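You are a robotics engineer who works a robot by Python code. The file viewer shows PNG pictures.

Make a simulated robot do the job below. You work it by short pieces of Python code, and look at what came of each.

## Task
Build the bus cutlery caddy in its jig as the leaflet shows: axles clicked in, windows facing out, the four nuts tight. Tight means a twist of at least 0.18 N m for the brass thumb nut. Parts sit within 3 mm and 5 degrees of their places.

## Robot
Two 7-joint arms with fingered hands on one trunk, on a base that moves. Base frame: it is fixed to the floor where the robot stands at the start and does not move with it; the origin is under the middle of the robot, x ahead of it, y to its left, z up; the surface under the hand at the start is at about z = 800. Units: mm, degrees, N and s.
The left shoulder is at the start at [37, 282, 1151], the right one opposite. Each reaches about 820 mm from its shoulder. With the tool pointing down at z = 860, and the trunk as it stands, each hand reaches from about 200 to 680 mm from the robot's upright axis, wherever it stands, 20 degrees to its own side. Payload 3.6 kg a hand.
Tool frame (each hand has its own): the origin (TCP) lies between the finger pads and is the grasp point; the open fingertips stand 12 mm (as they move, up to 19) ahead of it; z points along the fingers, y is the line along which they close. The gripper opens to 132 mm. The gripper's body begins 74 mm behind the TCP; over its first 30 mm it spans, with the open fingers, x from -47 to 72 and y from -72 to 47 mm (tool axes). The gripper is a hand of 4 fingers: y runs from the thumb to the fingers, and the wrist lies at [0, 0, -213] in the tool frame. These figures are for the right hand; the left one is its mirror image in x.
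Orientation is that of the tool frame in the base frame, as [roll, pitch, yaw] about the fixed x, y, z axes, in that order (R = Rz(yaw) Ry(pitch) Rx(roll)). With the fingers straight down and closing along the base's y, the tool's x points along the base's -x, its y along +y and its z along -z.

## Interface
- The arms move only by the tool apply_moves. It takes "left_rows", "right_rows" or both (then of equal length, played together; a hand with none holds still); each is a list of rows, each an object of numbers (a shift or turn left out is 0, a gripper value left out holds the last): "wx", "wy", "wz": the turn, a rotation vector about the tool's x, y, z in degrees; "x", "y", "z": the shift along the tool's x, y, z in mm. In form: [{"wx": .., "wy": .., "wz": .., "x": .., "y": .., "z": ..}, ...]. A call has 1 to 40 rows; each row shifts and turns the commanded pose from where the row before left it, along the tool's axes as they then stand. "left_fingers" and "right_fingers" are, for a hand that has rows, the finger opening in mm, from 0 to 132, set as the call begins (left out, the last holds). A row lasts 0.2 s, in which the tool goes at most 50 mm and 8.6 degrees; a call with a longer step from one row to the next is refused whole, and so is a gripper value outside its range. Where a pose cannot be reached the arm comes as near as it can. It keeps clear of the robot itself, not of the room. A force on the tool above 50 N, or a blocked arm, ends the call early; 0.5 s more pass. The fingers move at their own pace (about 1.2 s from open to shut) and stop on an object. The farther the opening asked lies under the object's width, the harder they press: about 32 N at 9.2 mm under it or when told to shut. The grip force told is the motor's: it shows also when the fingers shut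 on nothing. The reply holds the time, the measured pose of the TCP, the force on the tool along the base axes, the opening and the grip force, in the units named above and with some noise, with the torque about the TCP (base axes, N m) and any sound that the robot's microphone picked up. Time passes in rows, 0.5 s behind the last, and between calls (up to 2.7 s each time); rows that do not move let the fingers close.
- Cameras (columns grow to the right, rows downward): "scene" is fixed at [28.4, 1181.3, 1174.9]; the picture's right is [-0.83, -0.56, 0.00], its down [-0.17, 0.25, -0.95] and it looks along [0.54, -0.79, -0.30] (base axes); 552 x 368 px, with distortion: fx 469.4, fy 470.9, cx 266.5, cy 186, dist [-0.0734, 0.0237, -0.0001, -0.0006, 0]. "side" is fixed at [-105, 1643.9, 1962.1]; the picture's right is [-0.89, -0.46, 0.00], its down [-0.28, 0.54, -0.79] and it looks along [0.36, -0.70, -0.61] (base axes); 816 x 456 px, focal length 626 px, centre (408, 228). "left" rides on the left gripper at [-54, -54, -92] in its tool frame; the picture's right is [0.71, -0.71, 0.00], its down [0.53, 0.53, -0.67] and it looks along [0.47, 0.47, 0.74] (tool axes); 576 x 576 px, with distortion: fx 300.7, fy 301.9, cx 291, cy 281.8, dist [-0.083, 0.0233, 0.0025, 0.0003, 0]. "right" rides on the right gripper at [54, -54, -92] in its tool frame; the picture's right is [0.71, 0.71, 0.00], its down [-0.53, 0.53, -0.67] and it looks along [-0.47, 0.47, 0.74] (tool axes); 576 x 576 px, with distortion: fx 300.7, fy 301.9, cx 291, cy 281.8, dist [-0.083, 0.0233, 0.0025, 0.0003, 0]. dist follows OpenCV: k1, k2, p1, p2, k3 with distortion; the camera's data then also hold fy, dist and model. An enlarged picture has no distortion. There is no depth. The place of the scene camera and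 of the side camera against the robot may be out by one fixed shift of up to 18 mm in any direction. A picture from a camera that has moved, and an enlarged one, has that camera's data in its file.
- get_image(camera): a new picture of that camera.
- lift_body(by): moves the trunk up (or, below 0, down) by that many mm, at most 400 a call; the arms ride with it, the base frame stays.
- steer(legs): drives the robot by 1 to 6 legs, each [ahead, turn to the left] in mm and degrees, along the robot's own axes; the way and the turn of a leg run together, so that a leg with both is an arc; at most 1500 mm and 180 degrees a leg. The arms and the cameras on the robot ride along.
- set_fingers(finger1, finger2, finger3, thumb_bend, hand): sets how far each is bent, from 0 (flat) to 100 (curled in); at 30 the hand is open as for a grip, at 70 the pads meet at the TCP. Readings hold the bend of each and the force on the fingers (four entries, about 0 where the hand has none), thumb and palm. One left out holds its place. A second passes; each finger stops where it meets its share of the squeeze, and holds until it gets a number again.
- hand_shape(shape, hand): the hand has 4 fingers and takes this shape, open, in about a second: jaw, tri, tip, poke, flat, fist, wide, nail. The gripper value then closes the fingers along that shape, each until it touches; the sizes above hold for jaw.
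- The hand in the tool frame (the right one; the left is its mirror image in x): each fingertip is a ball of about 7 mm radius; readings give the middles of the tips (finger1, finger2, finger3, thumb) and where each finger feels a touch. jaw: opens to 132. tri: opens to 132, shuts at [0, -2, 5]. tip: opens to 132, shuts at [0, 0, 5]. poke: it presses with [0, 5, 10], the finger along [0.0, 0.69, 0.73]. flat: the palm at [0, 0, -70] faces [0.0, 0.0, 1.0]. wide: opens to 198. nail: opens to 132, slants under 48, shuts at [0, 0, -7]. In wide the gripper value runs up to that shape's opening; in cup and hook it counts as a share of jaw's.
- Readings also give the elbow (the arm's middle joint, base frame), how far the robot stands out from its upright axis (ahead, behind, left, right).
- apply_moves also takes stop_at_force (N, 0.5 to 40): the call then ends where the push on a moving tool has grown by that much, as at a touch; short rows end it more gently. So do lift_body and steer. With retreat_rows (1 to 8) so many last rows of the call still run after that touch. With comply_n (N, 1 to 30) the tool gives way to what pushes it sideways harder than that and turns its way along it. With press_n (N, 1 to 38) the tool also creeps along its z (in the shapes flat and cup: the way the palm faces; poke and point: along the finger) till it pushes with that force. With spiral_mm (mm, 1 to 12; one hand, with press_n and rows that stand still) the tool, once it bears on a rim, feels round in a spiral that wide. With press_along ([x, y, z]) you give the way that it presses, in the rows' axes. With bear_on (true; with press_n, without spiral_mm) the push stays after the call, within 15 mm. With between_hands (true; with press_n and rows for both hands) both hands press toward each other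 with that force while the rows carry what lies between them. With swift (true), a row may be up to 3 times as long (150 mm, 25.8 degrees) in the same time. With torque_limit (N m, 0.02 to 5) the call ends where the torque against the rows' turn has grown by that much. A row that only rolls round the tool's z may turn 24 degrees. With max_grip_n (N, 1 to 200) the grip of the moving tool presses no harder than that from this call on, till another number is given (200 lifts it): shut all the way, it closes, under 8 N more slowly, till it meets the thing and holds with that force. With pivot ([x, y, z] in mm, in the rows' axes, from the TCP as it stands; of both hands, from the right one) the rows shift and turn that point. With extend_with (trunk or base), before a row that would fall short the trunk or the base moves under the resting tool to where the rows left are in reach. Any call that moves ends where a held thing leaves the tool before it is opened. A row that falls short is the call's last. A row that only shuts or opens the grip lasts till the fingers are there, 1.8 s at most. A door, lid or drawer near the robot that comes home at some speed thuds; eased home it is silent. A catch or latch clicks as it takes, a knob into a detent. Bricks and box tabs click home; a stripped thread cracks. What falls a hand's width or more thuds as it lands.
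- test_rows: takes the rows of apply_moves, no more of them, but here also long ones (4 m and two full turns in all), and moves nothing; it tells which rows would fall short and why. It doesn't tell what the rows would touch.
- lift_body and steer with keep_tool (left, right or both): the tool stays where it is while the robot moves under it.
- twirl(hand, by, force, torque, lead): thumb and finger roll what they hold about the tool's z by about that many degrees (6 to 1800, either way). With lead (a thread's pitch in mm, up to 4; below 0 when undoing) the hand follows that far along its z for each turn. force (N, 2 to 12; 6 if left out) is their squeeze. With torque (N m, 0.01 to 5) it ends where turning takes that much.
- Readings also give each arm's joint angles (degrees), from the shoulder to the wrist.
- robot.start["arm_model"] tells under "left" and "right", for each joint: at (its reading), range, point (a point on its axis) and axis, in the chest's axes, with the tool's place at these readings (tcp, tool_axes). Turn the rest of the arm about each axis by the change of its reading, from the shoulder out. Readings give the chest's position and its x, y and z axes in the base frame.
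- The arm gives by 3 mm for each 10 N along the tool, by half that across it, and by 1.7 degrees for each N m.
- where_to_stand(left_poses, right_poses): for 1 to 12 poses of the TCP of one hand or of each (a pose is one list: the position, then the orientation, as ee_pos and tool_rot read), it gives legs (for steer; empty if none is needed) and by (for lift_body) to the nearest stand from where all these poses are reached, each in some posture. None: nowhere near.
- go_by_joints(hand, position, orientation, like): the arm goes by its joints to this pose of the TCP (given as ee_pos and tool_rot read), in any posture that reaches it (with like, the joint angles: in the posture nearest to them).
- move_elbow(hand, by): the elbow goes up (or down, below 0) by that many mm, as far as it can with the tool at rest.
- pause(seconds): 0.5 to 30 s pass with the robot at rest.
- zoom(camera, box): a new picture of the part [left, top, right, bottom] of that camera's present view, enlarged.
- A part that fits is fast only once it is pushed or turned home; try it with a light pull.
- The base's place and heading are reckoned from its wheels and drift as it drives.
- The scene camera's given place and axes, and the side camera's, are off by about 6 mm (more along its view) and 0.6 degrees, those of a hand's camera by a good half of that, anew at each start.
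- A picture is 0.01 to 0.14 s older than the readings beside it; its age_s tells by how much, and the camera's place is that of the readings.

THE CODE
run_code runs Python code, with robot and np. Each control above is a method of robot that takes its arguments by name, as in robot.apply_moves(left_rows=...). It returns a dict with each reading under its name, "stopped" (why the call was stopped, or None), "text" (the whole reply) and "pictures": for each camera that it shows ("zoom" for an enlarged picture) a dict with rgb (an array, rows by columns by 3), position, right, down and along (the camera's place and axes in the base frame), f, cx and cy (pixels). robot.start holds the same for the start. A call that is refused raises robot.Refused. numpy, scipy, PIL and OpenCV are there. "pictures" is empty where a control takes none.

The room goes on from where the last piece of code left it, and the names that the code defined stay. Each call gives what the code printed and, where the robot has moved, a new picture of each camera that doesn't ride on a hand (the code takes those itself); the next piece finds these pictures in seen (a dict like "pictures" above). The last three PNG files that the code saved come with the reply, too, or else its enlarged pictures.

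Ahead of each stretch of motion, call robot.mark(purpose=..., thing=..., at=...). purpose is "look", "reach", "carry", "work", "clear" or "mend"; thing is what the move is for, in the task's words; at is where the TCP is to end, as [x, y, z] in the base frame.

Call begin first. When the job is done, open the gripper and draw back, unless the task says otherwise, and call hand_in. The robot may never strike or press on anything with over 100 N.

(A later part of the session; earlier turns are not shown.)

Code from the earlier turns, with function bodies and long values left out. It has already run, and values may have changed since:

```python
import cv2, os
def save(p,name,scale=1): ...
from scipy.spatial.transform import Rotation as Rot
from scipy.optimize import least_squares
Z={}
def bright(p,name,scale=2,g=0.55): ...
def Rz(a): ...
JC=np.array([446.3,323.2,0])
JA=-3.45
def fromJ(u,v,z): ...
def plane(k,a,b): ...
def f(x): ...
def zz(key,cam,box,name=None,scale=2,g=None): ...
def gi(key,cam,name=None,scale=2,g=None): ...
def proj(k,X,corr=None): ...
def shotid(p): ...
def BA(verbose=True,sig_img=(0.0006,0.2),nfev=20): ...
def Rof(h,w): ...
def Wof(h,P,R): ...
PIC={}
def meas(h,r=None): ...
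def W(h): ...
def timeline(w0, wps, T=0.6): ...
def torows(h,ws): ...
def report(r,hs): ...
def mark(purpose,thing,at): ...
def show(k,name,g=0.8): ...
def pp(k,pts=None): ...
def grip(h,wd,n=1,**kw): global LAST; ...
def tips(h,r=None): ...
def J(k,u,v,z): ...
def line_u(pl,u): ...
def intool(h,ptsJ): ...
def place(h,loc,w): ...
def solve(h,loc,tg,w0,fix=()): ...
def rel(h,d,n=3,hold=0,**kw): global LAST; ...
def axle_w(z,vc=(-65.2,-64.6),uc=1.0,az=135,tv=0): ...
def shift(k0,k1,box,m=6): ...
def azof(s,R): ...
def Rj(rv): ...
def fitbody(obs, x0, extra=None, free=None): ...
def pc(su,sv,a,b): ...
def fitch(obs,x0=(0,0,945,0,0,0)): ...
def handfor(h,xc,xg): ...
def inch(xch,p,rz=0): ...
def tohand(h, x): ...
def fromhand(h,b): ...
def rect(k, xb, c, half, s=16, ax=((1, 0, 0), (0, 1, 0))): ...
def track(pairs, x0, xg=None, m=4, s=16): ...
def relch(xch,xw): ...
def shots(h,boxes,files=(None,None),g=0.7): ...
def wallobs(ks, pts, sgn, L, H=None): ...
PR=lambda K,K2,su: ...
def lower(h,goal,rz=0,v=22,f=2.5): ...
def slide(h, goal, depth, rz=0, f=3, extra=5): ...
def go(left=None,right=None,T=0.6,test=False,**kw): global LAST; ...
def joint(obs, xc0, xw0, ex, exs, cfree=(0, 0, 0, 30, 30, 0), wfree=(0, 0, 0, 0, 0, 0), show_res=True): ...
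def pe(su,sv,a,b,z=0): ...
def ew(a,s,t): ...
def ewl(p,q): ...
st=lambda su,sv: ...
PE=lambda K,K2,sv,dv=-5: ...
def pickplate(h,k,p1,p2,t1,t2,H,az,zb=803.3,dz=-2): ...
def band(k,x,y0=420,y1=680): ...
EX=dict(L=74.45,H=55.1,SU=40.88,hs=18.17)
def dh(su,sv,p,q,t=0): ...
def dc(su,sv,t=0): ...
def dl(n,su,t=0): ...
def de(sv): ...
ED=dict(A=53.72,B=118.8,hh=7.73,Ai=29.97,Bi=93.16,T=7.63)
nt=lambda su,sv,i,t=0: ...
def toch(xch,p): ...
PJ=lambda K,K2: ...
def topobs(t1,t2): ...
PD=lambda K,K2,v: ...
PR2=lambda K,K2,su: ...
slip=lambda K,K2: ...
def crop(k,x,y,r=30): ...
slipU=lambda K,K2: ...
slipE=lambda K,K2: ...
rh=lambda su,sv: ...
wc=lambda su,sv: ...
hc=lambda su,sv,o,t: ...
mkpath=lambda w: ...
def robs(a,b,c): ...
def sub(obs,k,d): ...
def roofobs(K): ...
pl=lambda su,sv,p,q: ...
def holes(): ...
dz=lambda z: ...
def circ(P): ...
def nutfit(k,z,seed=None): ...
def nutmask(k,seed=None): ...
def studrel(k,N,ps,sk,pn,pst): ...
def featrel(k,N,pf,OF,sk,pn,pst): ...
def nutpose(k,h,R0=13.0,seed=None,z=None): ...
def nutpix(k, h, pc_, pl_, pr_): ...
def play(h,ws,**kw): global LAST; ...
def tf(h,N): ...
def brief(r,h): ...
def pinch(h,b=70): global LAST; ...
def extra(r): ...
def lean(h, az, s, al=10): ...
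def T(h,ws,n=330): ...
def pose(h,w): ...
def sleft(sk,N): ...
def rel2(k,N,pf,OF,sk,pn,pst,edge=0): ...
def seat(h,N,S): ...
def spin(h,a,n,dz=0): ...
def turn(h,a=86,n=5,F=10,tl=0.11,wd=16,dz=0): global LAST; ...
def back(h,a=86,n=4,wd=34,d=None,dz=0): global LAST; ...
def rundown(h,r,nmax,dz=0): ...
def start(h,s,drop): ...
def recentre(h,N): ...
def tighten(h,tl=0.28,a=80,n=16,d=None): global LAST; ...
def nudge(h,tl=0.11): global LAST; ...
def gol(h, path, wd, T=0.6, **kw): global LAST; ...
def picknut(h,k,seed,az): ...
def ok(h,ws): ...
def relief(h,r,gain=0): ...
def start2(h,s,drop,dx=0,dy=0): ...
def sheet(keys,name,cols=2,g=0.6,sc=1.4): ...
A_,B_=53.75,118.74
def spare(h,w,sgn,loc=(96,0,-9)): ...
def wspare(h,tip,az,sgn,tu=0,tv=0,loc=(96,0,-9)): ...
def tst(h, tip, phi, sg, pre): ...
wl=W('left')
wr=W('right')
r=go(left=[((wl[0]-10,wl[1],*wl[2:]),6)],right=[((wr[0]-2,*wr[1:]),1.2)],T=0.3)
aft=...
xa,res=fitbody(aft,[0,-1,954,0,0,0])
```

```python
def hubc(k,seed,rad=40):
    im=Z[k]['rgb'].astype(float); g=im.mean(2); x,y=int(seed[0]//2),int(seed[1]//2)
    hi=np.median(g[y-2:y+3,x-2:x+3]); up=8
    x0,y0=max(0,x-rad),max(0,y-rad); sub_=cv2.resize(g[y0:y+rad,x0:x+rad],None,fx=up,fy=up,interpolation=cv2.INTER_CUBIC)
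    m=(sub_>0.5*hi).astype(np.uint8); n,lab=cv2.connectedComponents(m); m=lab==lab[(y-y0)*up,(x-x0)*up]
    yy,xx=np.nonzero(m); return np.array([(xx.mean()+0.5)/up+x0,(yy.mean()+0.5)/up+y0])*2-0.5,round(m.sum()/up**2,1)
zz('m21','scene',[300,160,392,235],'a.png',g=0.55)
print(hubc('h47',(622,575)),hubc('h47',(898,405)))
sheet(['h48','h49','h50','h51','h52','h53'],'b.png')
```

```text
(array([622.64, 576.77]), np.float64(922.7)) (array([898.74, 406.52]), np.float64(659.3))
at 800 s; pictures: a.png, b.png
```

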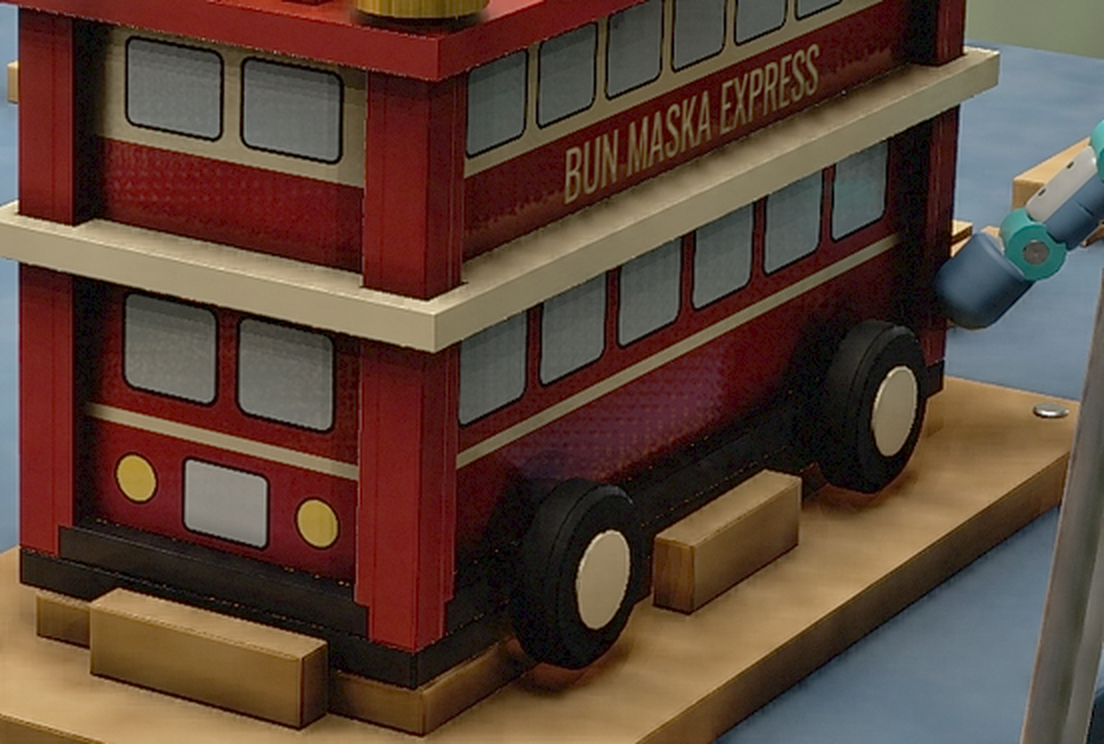

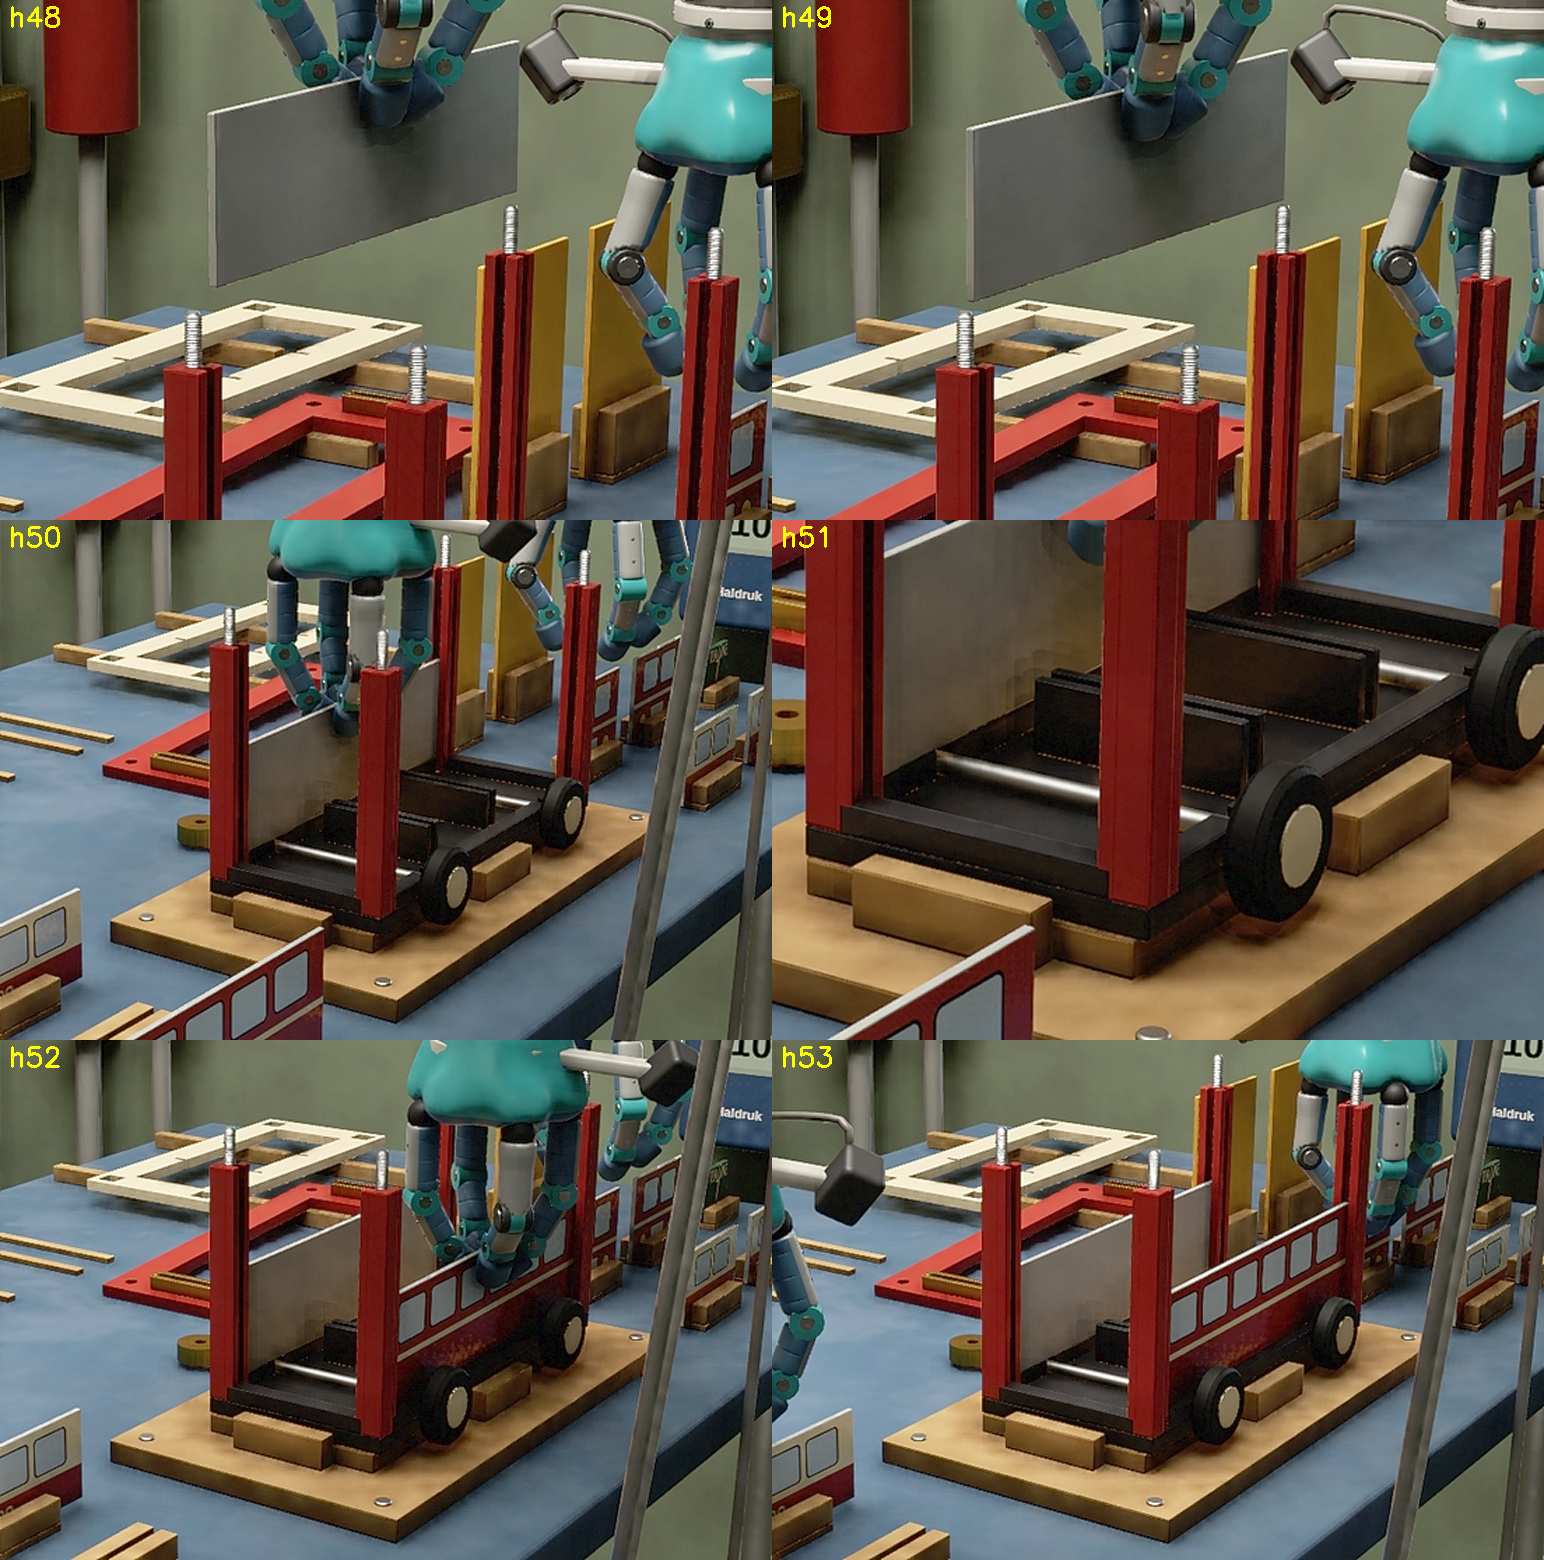

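```python
print(W('left'),W('right'))
def shift2(k0,k1,box,guess,m=4,ch=None):
    f=lambda k:cv2.GaussianBlur(((Z[k]['rgb'].mean(2)/255.)**0.5).astype(np.float32),(0,0),0.7)
    a=f(k0);P_=30;b=np.pad(f(k1),P_,mode='edge'); gx,gy=guess
    t=a[box[1]:box[3],box[0]:box[2]]; s=b[box[1]+gy+P_-m:box[3]+gy+P_+m,box[0]+gx+P_-m:box[2]+gx+P_+m]
    c=cv2.matchTemplate(cv2.resize(s,None,fx=8,fy=8,interpolation=cv2.INTER_CUBIC),cv2.resize(t,None,fx=8,fy=8,interpolation=cv2.INTER_CUBIC),cv2.TM_CCOEFF_NORMED)
    _,mx,_,loc=cv2.minMaxLoc(c); return np.r_[2*(np.array(loc)/8.-m+guess),mx]
sA=shift2('h47','m21',(13,262,44,286),(-8,-1)); sB=shift2('h47','m21',(186,296,244,338),(-14,-2)); print(sA,sB)
def redge(k,rows,x0,x1):
    im=Z[k]['rgb'].astype(float)[rows[0]:rows[1],x0:x1]; s=(im[...,1]+im[...,2]).mean(0); lo,hi=np.median(s[:3]),np.median(s[-3:]); fr=np.clip((s-lo)/(hi-lo),0,1); return 2*(x1-fr.sum())-0.5
for rows in ((15,22),(62,75),(78,90)): print(rows,[np.round((Z[k]['rgb'].astype(float)[rows[0]:rows[1],468:488,1]).mean(0)).astype(int).tolist() for k in('h47','m21')])
hb0=[hubc('h47',(622,575))[0],hubc('h47',(898,405))[0]]; hb1=[hubc('m21',(603,580))[0],hubc('m21',(895,410))[0]]
print(hb0,hb1,np.array(hb1)-np.array(hb0))
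```

```text
[ 31.1  104.16 970.75 -54.49   9.67  -1.82] [-141.83 -153.58  837.82  255.43    0.38    0.22]
[-15.5   -5.75   0.98] [-24.25  -2.75   0.86]
(15, 22) [[5, 5, 3, 3, 3, 3, 3, 4, 1, 32, 80, 79, 77, 78, 78, 78, 79, 78, 78, 79], [1, 4, 5, 3, 6, 5, 2, 3, 3, 3, 3, 3, 3, 5, 73, 92, 83, 83, 82, 82]]
(62, 75) [[104, 97, 85, 74, 62, 42, 31, 6, 37, 62, 53, 55, 56, 57, 56, 56, 56, 56, 56, 57], [2, 3, 7, 2, 3, 3, 3, 3, 3, 2, 7, 73, 103, 94, 94, 95, 95, 95, 95, 95]]
(78, 90) [[70, 69, 70, 69, 66, 77, 60, 40, 48, 43, 41, 38, 37, 35, 31, 30, 27, 24, 22, 20], [4, 7, 3, 3, 3, 3, 3, 3, 3, 4, 64, 94, 87, 89, 88, 90, 90, 89, 89, 89]]
[array([622.64, 576.77]), array([898.74, 406.52])] [array([602.53, 577.79]), array([894.33, 409.43])] [[-20.11   1.02]
 [ -4.41   2.91]]
at 800 s; pictures: none, as the robot has not moved
```

```python
def vedge(k,rows,x0,x1,ch=(0,)):
    im=Z[k]['rgb'].astype(float)[rows[0]:rows[1],x0:x1][...,list(ch)].mean(2).mean(0); g=np.abs(np.diff(im)); i=np.argmax(g); lo,hi=max(0,i-1),min(len(g),i+2); w=g[lo:hi]; return 2*(x0+1+(w*np.arange(lo,hi)).sum()/w.sum())-0.5
def hedge(k,cols,y0,y1,ch=(0,)):
    im=Z[k]['rgb'].astype(float)[y0:y1,cols[0]:cols[1]][...,list(ch)].mean(2).mean(1); g=np.abs(np.diff(im)); i=np.argmax(g); lo,hi=max(0,i-1),min(len(g),i+2); w=g[lo:hi]; return 2*(y0+1+(w*np.arange(lo,hi)).sum()/w.sum())-0.5
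save(np.vstack([np.hstack([crop(k,(5,255,65,305),6),crop(k,(175,295,255,345),6),crop(k,(450,0,500,50),6)]) for k in('h47','m21')]),'a.png',1)
ff=[vedge('h47',(280,290),12,25,(0,1)),vedge('m21',(278,288),5,16,(0,1))]
rr_=[vedge('h47',(12,22),470,485,(1,)),vedge('m21',(12,22),474,490,(1,))]
print(ff,rr_)
print('far front boundary',hedge('h47',(22,32),272,286),hedge('m21',(14,24),268,284))
print('near front boundary',hedge('h47',(205,215),314,330),hedge('m21',(192,202),314,330))
```

```text
Traceback (most recent call last):
  File "code278", line 5, in <module>
    save(np.vstack([np.hstack([crop(k,(5,255,65,305),6),crop(k,(175,295,255,345),6),crop(k,(450,0,500,50),6)]) for k in('h47','m21')]),'a.png',1)
                               ~~~~^^^^^^^^^^^^^^^^^^^^
  File "code168", line 4, in crop
    def crop(k,x,y,r=30): x//=2;y//=2; return Z[k]['rgb'][y-r:y+r,x-r:x+r]
                          ^^^^^
TypeError: unsupported operand type(s) for //=: 'tuple' and 'int'
at 800 s; pictures: none, as the robot has not moved
```

```python
def crop2(k,box,s=4,g=0.55):
    a=Z[k]['rgb'][box[1]:box[3],box[0]:box[2]]; a=(255*(a/255.)**g).astype(np.uint8); return cv2.resize(a,None,fx=s,fy=s,interpolation=cv2.INTER_CUBIC)
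save(np.vstack([np.hstack([crop2(k,(5,255,65,305),8),crop2(k,(175,295,255,345),8),crop2(k,(450,0,500,50),8)]) for k in('h47','m21')]),'a.png',1)
ff=[vedge('h47',(280,290),12,25,(0,1)),vedge('m21',(278,288),5,16,(0,1))]
rr_=[vedge('h47',(12,22),470,485,(1,)),vedge('m21',(12,22),474,490,(1,))]
print(ff,rr_)
print('far front boundary',hedge('h47',(22,32),272,286),hedge('m21',(14,24),268,284))
print('near front boundary',hedge('h47',(205,215),314,330),hedge('m21',(192,202),314,330))
```

```text
[np.float64(33.98148148148148), np.float64(18.805555555555557)] [np.float64(954.8761006289308), np.float64(964.1636466591167)]
far front boundary 555.1941176470589 551.6507246376812
near front boundary 645.2342995169082 647.5925925925926
at 800 s; pictures: a.png
```

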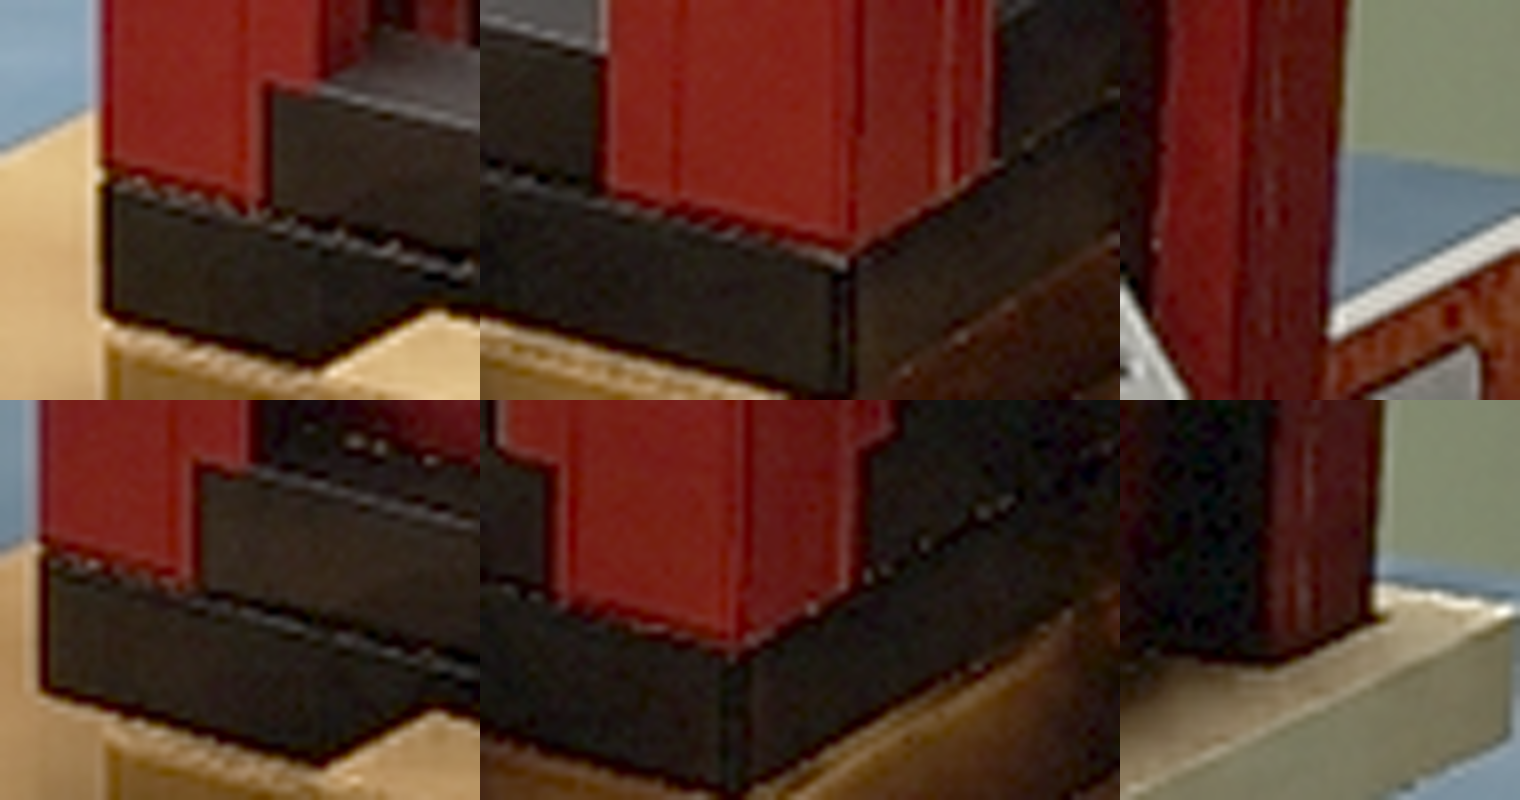

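```python
x0=np.array([-1.5,-1.3,0.6])
def PP(x,m): return proj('h47',fromJ(*(Rz(x[2])@np.array(m,float)+[x[0],x[1],0]))) if abs(Rz(90)[0,0])<1e-6 else proj('h47',fromJ(*(Rz(np.radians(x[2]))@np.array(m,float)+[x[0],x[1],0])))
mA,mB,mC=(47,113,828),(-47,113,828),(-47,-113,900)
def f_(x): return np.r_[PP(x,mA)-PP(x0,mA)-[-15.3,-6.0],PP(x,mB)-PP(x0,mB)-[-28.2,0.5],(PP(x,mC)-PP(x0,mC))[0]-9.3]
s_=least_squares(f_,x0); print('change',(s_.x-x0).round(2),f_(s_.x).round(2))
for n,m,o in(('front',(-62,64,831.5),hb1[0]-hb0[0]),('rear',(-62,-64,831.5),hb1[1]-hb0[1])):
    pr_=PP(s_.x,m)-PP(x0,m); Jm=np.array([PP(s_.x,np.array(m)+e)-PP(s_.x,m) for e in np.eye(3)]).T
    print(n,'pred',pr_.round(1),'meas',o.round(1),'diff',(o-pr_).round(1),'px/mm',Jm.round(1).tolist(),'as (u,z)',np.linalg.solve(Jm[:,[0,2]],o-pr_).round(2))
```

```text
change [ 0.39  1.21 -2.06] [-0.99  0.82  0.58 -1.02  0.4 ]
front pred [-20.4   2.2] meas [-20.1   1. ] diff [ 0.3 -1.2] px/mm [[-4.4, -2.5, 0.2], [-1.1, 1.5, -4.7]] as (u,z) [-0.05  0.26]
rear pred [1.2 5.8] meas [-4.4  2.9] diff [-5.6 -2.9] px/mm [[-4.2, -2.1, 0.3], [-0.9, 1.2, -4.3]] as (u,z) [1.36 0.39]
at 800 s; pictures: none, as the robot has not moved
```

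```python
def rewarp(k,ref='h47'):
    a,b=Z[k],Z[ref]; s=a['f']/b['f']; M=np.array([[s,0,a['cx']-s*b['cx']],[0,s,a['cy']-s*b['cy']]])
    p=dict(b); p['rgb']=cv2.warpAffine(a['rgb'],M,(552,372),flags=cv2.INTER_CUBIC|cv2.WARP_INVERSE_MAP); Z[k+'w']=p; return k+'w'
for k in ['h43','h44','h46','h47','h50','h53','h59','h62','h72','h73','h74','m17','m21']:
    kw_=rewarp(k); out=[k]
    for sd in ((615,577),(897,407)):
        try: c,ar=hubc(kw_,sd); out+= [c.round(1),ar]
        except Exception as e: out+=['-']
    try: out+=['far',round(vedge(kw_,(279,289),4,25,(0,1)),1),'rear',round(vedge(kw_,(12,22),470,490,(1,)),1)]
    except Exception as e: pass
    print(*out)
bright(Z['r32'],'a.png',2,0.55)
```

```text
h43 [622.8 576.6] 923.5 [901.3 408.9] 610.3 far 34.0 rear 954.9
h44 [622.7 576.7] 922.2 [904.3 413.2] 506.6 far 34.0 rear 954.9
h46 [622.7 576.7] 922.0 [896.8 415.5] 503.7 far 34.0 rear 954.9
h47 [622.6 576.8] 921.8 [898.7 406.7] 653.8 far 34.0 rear 954.9
h50 [621.7 575.4] 923.4 [898.6 403.8] 687.6 far 33.3 rear 955.3
h53 [621.7 575.4] 929.6 [898.8 404. ] 684.9 far 33.3 rear 955.3
h59 [621.7 575.5] 921.7 [898.5 403.9] 690.1 far 33.3 rear 955.3
h62 [621.6 575.5] 925.5 [898.5 404. ] 692.3 far 33.2 rear 955.3
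code278:2: RuntimeWarning: invalid value encountered in scalar divide
  im=Z[k]['rgb'].astype(float)[rows[0]:rows[1],x0:x1][...,list(ch)].mean(2).mean(0); g=np.abs(np.diff(im)); i=np.argmax(g); lo,hi=max(0,i-1),min(len(g),i+2); w=g[lo:hi]; return 2*(x0+1+(w*np.arange(lo,hi)).sum()/w.sum())-0.5
h72 [613.5 575.5] 6400.0 [895.5 440.8] 3553.7 far nan rear 954.8
h73 [613.5 600.5] 4390.8 [898.7 404.6] 687.2 far nan rear 954.3
h74 [613.5 600.5] 4391.2 [898.7 404.4] 690.5 far nan rear 954.2
m17 [602.5 577.4] 983.0 [894.2 409.1] 742.3 far 18.6 rear 964.1
m21 [602.5 577.8] 985.9 [894.3 409.4] 736.5 far 18.8 rear 964.2
at 800 s; pictures: a.png
```

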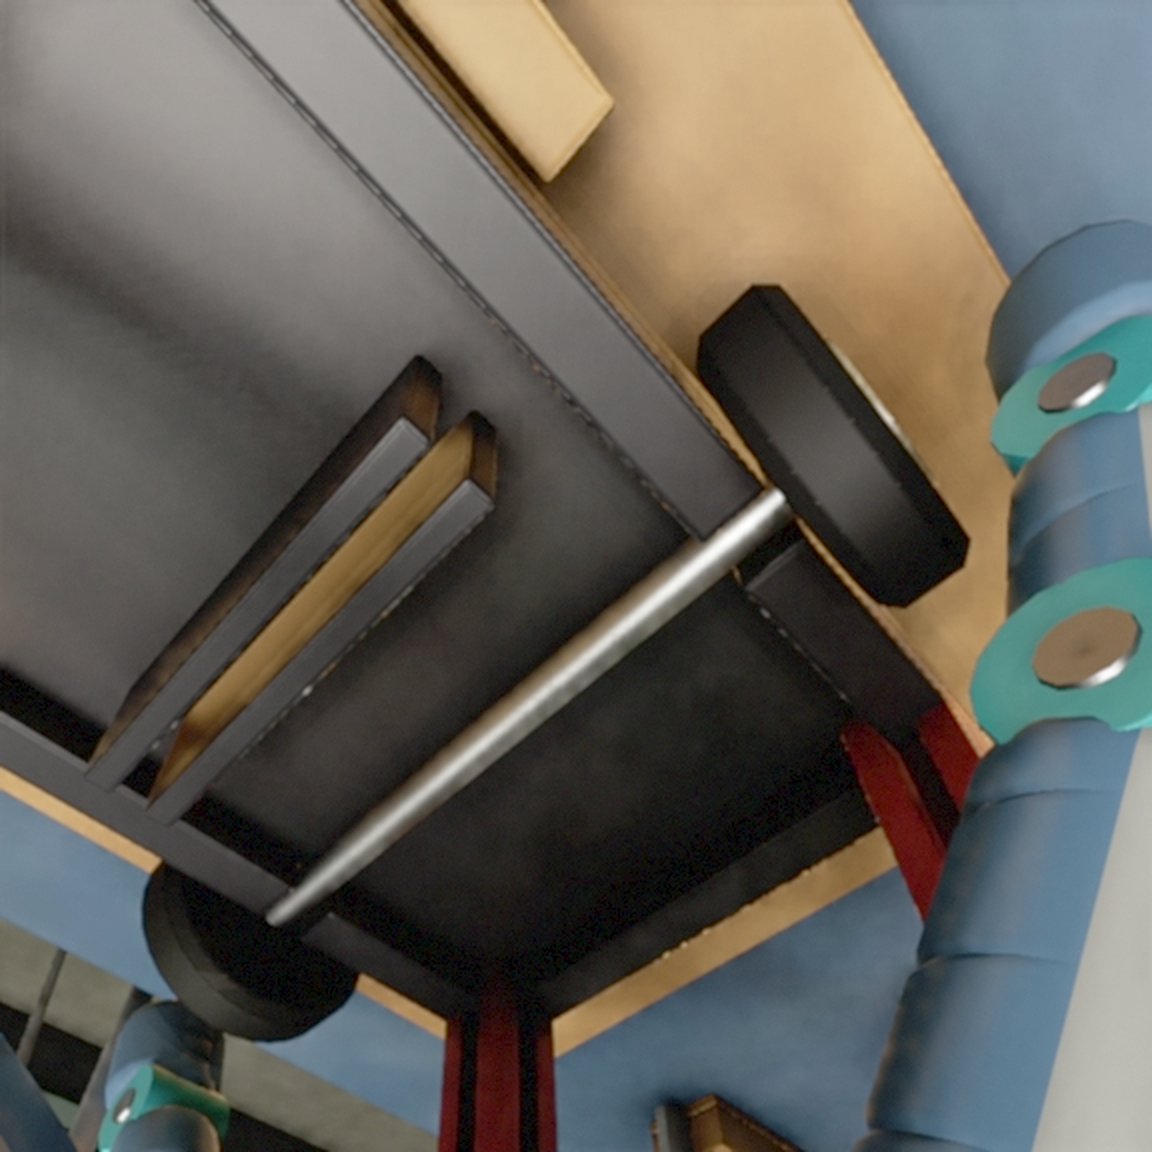

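```python
print(EX,ED)
def onu(k,px,u):
    a=J(k,*px,800);b=J(k,*px,950); t=(u-a[0])/(b[0]-a[0]); return a+t*(b-a)
def onv(k,px,v):
    a=J(k,*px,800);b=J(k,*px,950); t=(v-a[1])/(b[1]-a[1]); return a+t*(b-a)
save(crop2('h74',(80,110,160,190),12,0.7),'a.png',1); save(crop2('h74',(285,45,345,125),12,0.7),'b.png',1)
zz('m22','scene',[360,40,552,368],'c.png',g=0.7)
```

```text
{'L': 74.45, 'H': 43.3, 'SU': 40.88, 'hs': 18.17} {'A': 53.72, 'B': 118.8, 'hh': 7.73, 'Ai': 30.12, 'Bi': 93.16, 'T': 7.5, 'nv': 31.05, 'nw': 2.42, 'nd': 9.05}
at 800 s; pictures: a.png, b.png, c.png
```

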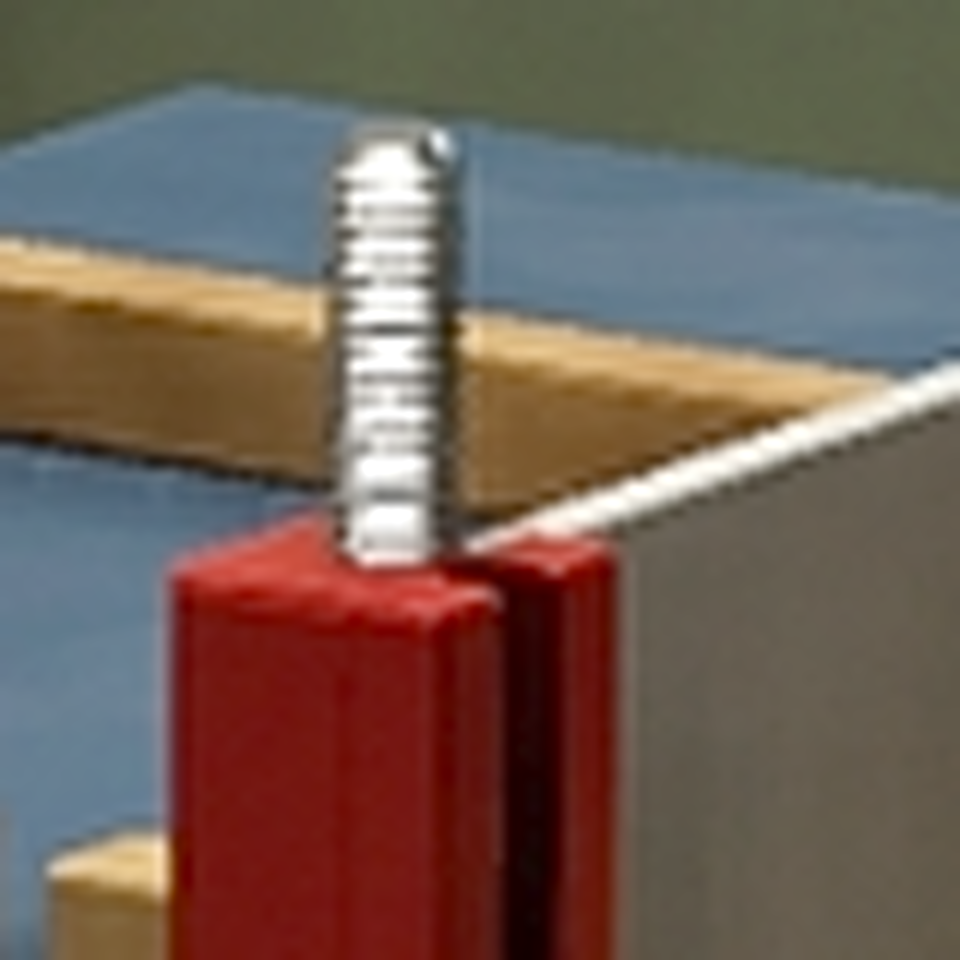

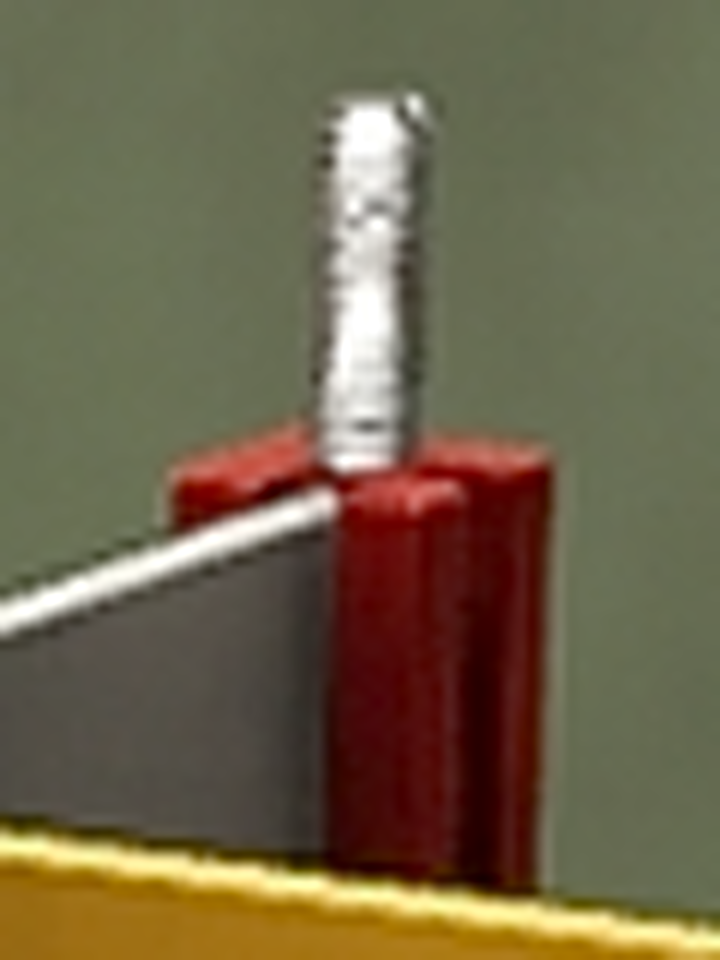

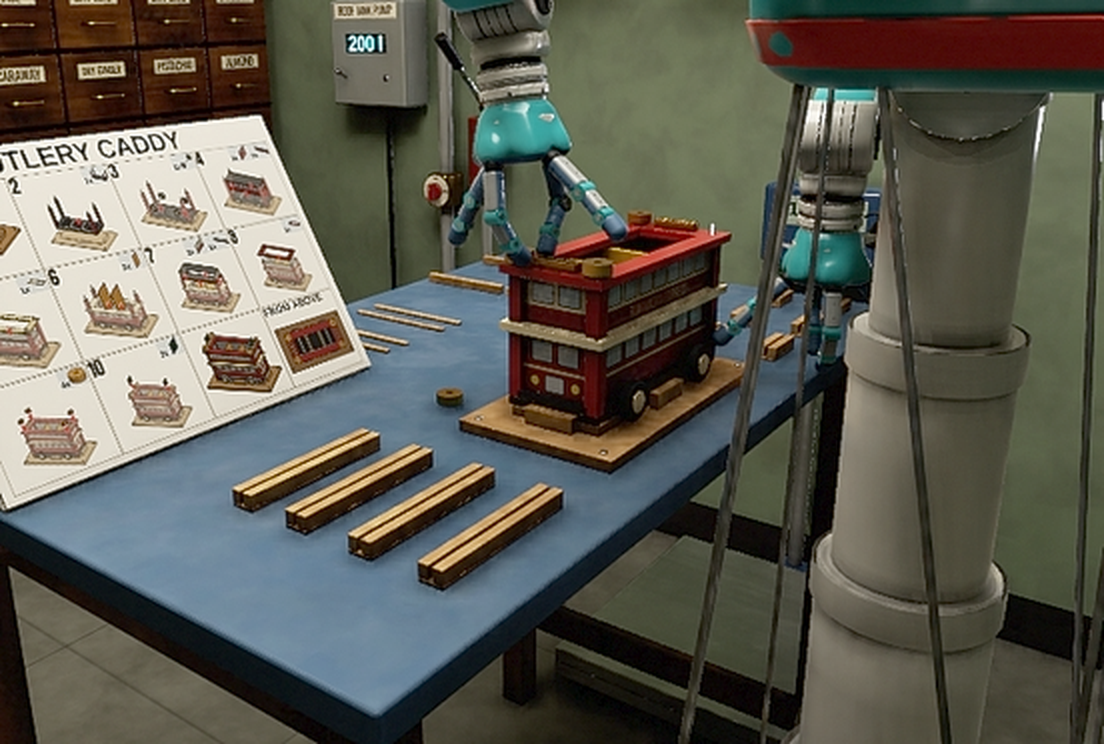

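```python
def pose6(h,w):
    R=Rof(h,np.array(w,float)); return [float(x) for x in fromJ(*w[:3])]+[float(x) for x in Rot.from_matrix(R).as_euler('xyz',degrees=True)]
for phi in (225,240,250):
    wl=wspare('left',(70,-64,831.5),phi+135-360,1); print(wl.round(0),end=' ')
    T('left',[(31,104,1000,-54,0,0),(130,120,1000,wl[3],0,0),(wl[0]+15,110,880,wl[3],0,0),tuple(wl)],330)
wr=wspare('right',(-70,-64,831.5),270,-1)
for phi in (225,240):
    wl=wspare('left',(70,-64,831.5),phi+135-360,1)
    t=robot.where_to_stand(left_poses=[pose6('left',wl)],right_poses=[pose6('right',wr)]); print(phi,t['text'][:400])
# the stays, from the scene and right pictures
show(PIC['right'],'a.png',0.6)
```

```text
[138.   4. 822.   0.   0.   0.] left hand would fall short: row 4 (row 4: the arm would meet the robot's body; short by 83.0 mm and 0.0 degrees; the last pose is in reach with the trunk moved by -200.0 mm; with extend_with the robot looks for a place from which the rows are in reach)
[118.  19. 822.  15.   0.   0.] left hand would fall short: row 4 (row 4: the arm would meet the robot's body; short by 50.0 mm and 0.0 degrees; the last pose is in reach with the trunk moved by -150.0 mm; with extend_with the robot looks for a place from which the rows are in reach)
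[103.  26. 822.  25.   0.   0.] left hand would fall short: row 4 (row 4: the arm would meet the robot's body; short by 33.0 mm and 0.0 degrees; the last pose is in reach with the trunk moved by -100.0 mm; with extend_with the robot looks for a place from which the rows are in reach)
225 legs: [[0.0, -90.0], [75.0, 0.0], [0.0, 75.0]]
by: -100.0
240 legs: [[0.0, -90.0], [75.0, 0.0], [0.0, 75.0]]
by: -100.0
at 800 s; pictures: scene, side, a.png
```

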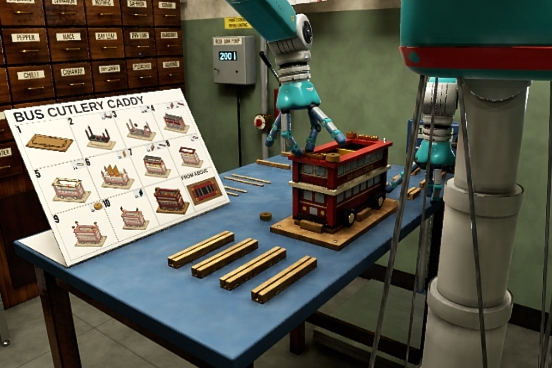

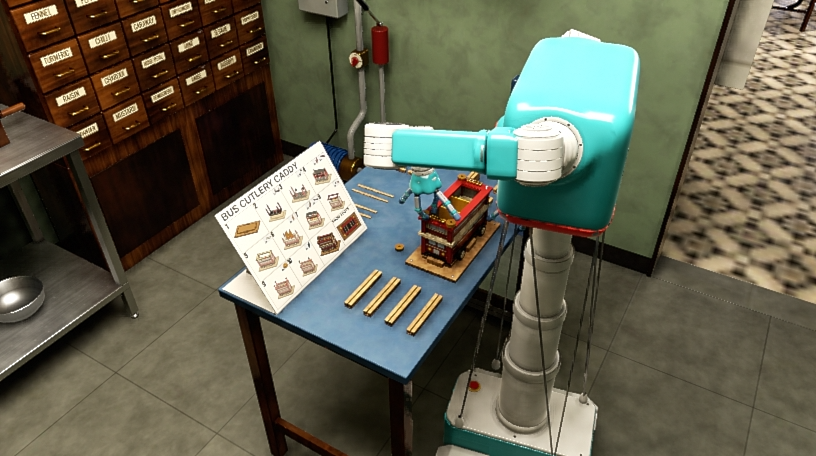

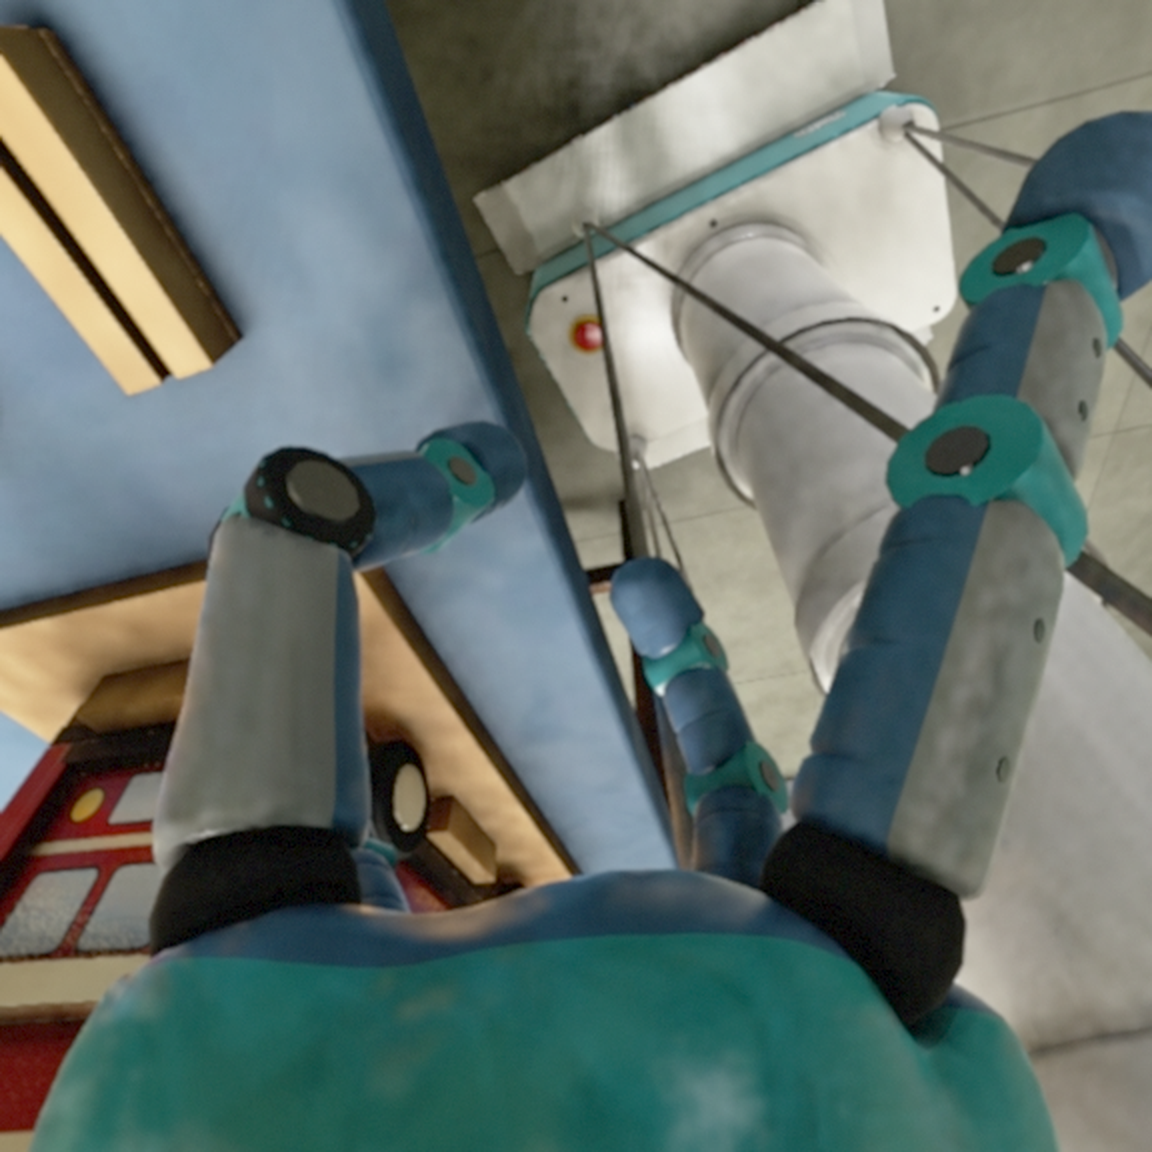

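```python
gi('S9','scene'); gi('D9','side')
print(Z['S9'].get('scale'),Z['D9'].get('scale'))
zz('m23','side',[440,215,620,456],'a.png',g=0.7)
def atz(pls,z):
    A=[];b=[]
    for n,c in pls:
        nj=Rz(-JA)@n; cj=c-n@JC; A.append(nj[:2]); b.append(cj-nj[2]*z)
    return np.linalg.lstsq(np.array(A),np.array(b),rcond=None)[0]
p1=[plane('m22',(808,88),(765,744)),plane(PIC['right'],(587,230),(630,500))]
p1b=[plane('m22',(830,88),(765,744)),plane(PIC['right'],(587,230),(630,500))]
for z in (300,850,950,1050,1100): print(z,atz(p1,z).round(0),atz(p1b,z).round(0))
zz('m24','scene',[385,60,465,368],'b.png',g=0.7)
```

```text
2 2
300 [-139. -110.] [-138. -104.]
850 [-148.  -59.] [-150.  -87.]
950 [-149.  -49.] [-152.  -84.]
1050 [-151.  -40.] [-154.  -81.]
1100 [-152.  -35.] [-156.  -79.]
at 800 s; pictures: a.png, b.png
```

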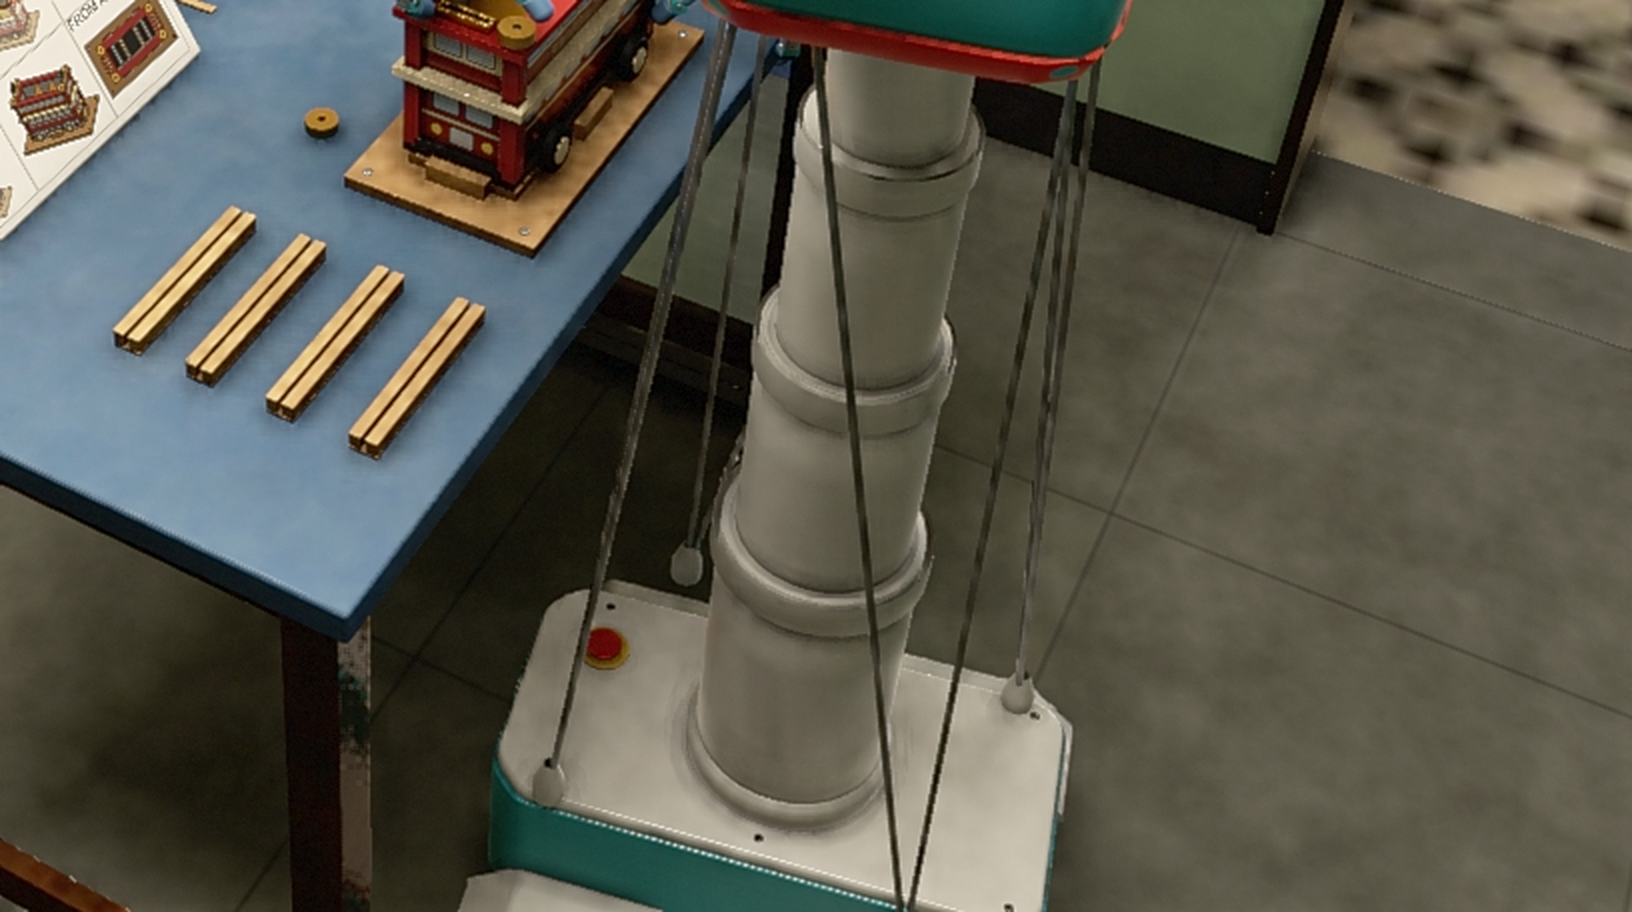

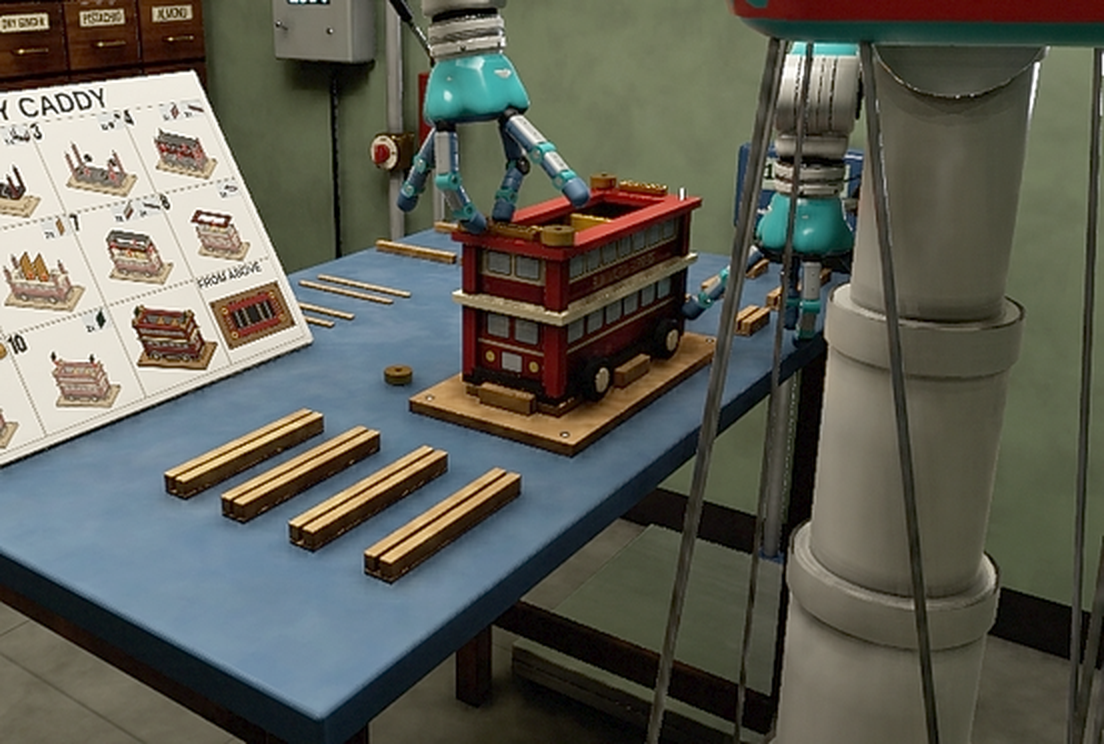

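```python
zz('m25','side',[460,215,485,240],'a.png',g=0.5)
Hh=onv('m21',hb1[1],-64.1); print('hub',Hh, onu('m21',hb1[1],-62.5))
tip=np.array([-54.8,-64.3,863.5]); wp=wspare('right',tip,280,-1,loc=(95.9,-0.4,-9.9)); print(wp)
w=W('right')
path=[((w[0]-9,w[1]-2,w[2]+6,255,0,0),30),((-138,-150,856,268,0,0),50),(tuple(wp),40)]
at,D=timeline(w,path,0.4)
for t in np.linspace(0,D,12): print(spare('right',at(t),-1,(95.9,-0.4,-9.9)).round(1),at(t)[:4].round(0))
go(right=path,T=0.4,test=True)
```

```text
hub [-60.59 -64.1  831.38] [-62.5  -59.8  832.97]
[-110.13 -142.63  853.6   280.      0.      0.  ]
[ -58.9 -105.3  847. ] [-142. -154.  838.  255.]
[ -59.8 -105.6  847.7] [-143. -154.  838.  255.]
[ -62.3 -106.4  849.6] [-145. -154.  840.  255.]
[ -65.4 -105.6  853. ] [-148. -155.  843.  256.]
[ -66.9 -100.   857.5] [-146. -154.  848.  259.]
[-66.8 -90.8 862.3] [-141. -151.  852.  264.]
[-65.6 -83.1 864.9] [-135. -149.  855.  269.]
[-62.9 -77.5 865.1] [-129. -147.  855.  272.]
[-59.9 -72.7 864.5] [-122. -146.  855.  275.]
[-57.1 -68.1 864. ] [-116. -144.  854.  278.]
[-55.4 -65.3 863.6] [-112. -143.  854.  279.]
[-54.8 -64.3 863.5] [-110. -143.  854.  280.]
10 rows
every row is in reach
at 800 s; pictures: scene, side, a.png
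```

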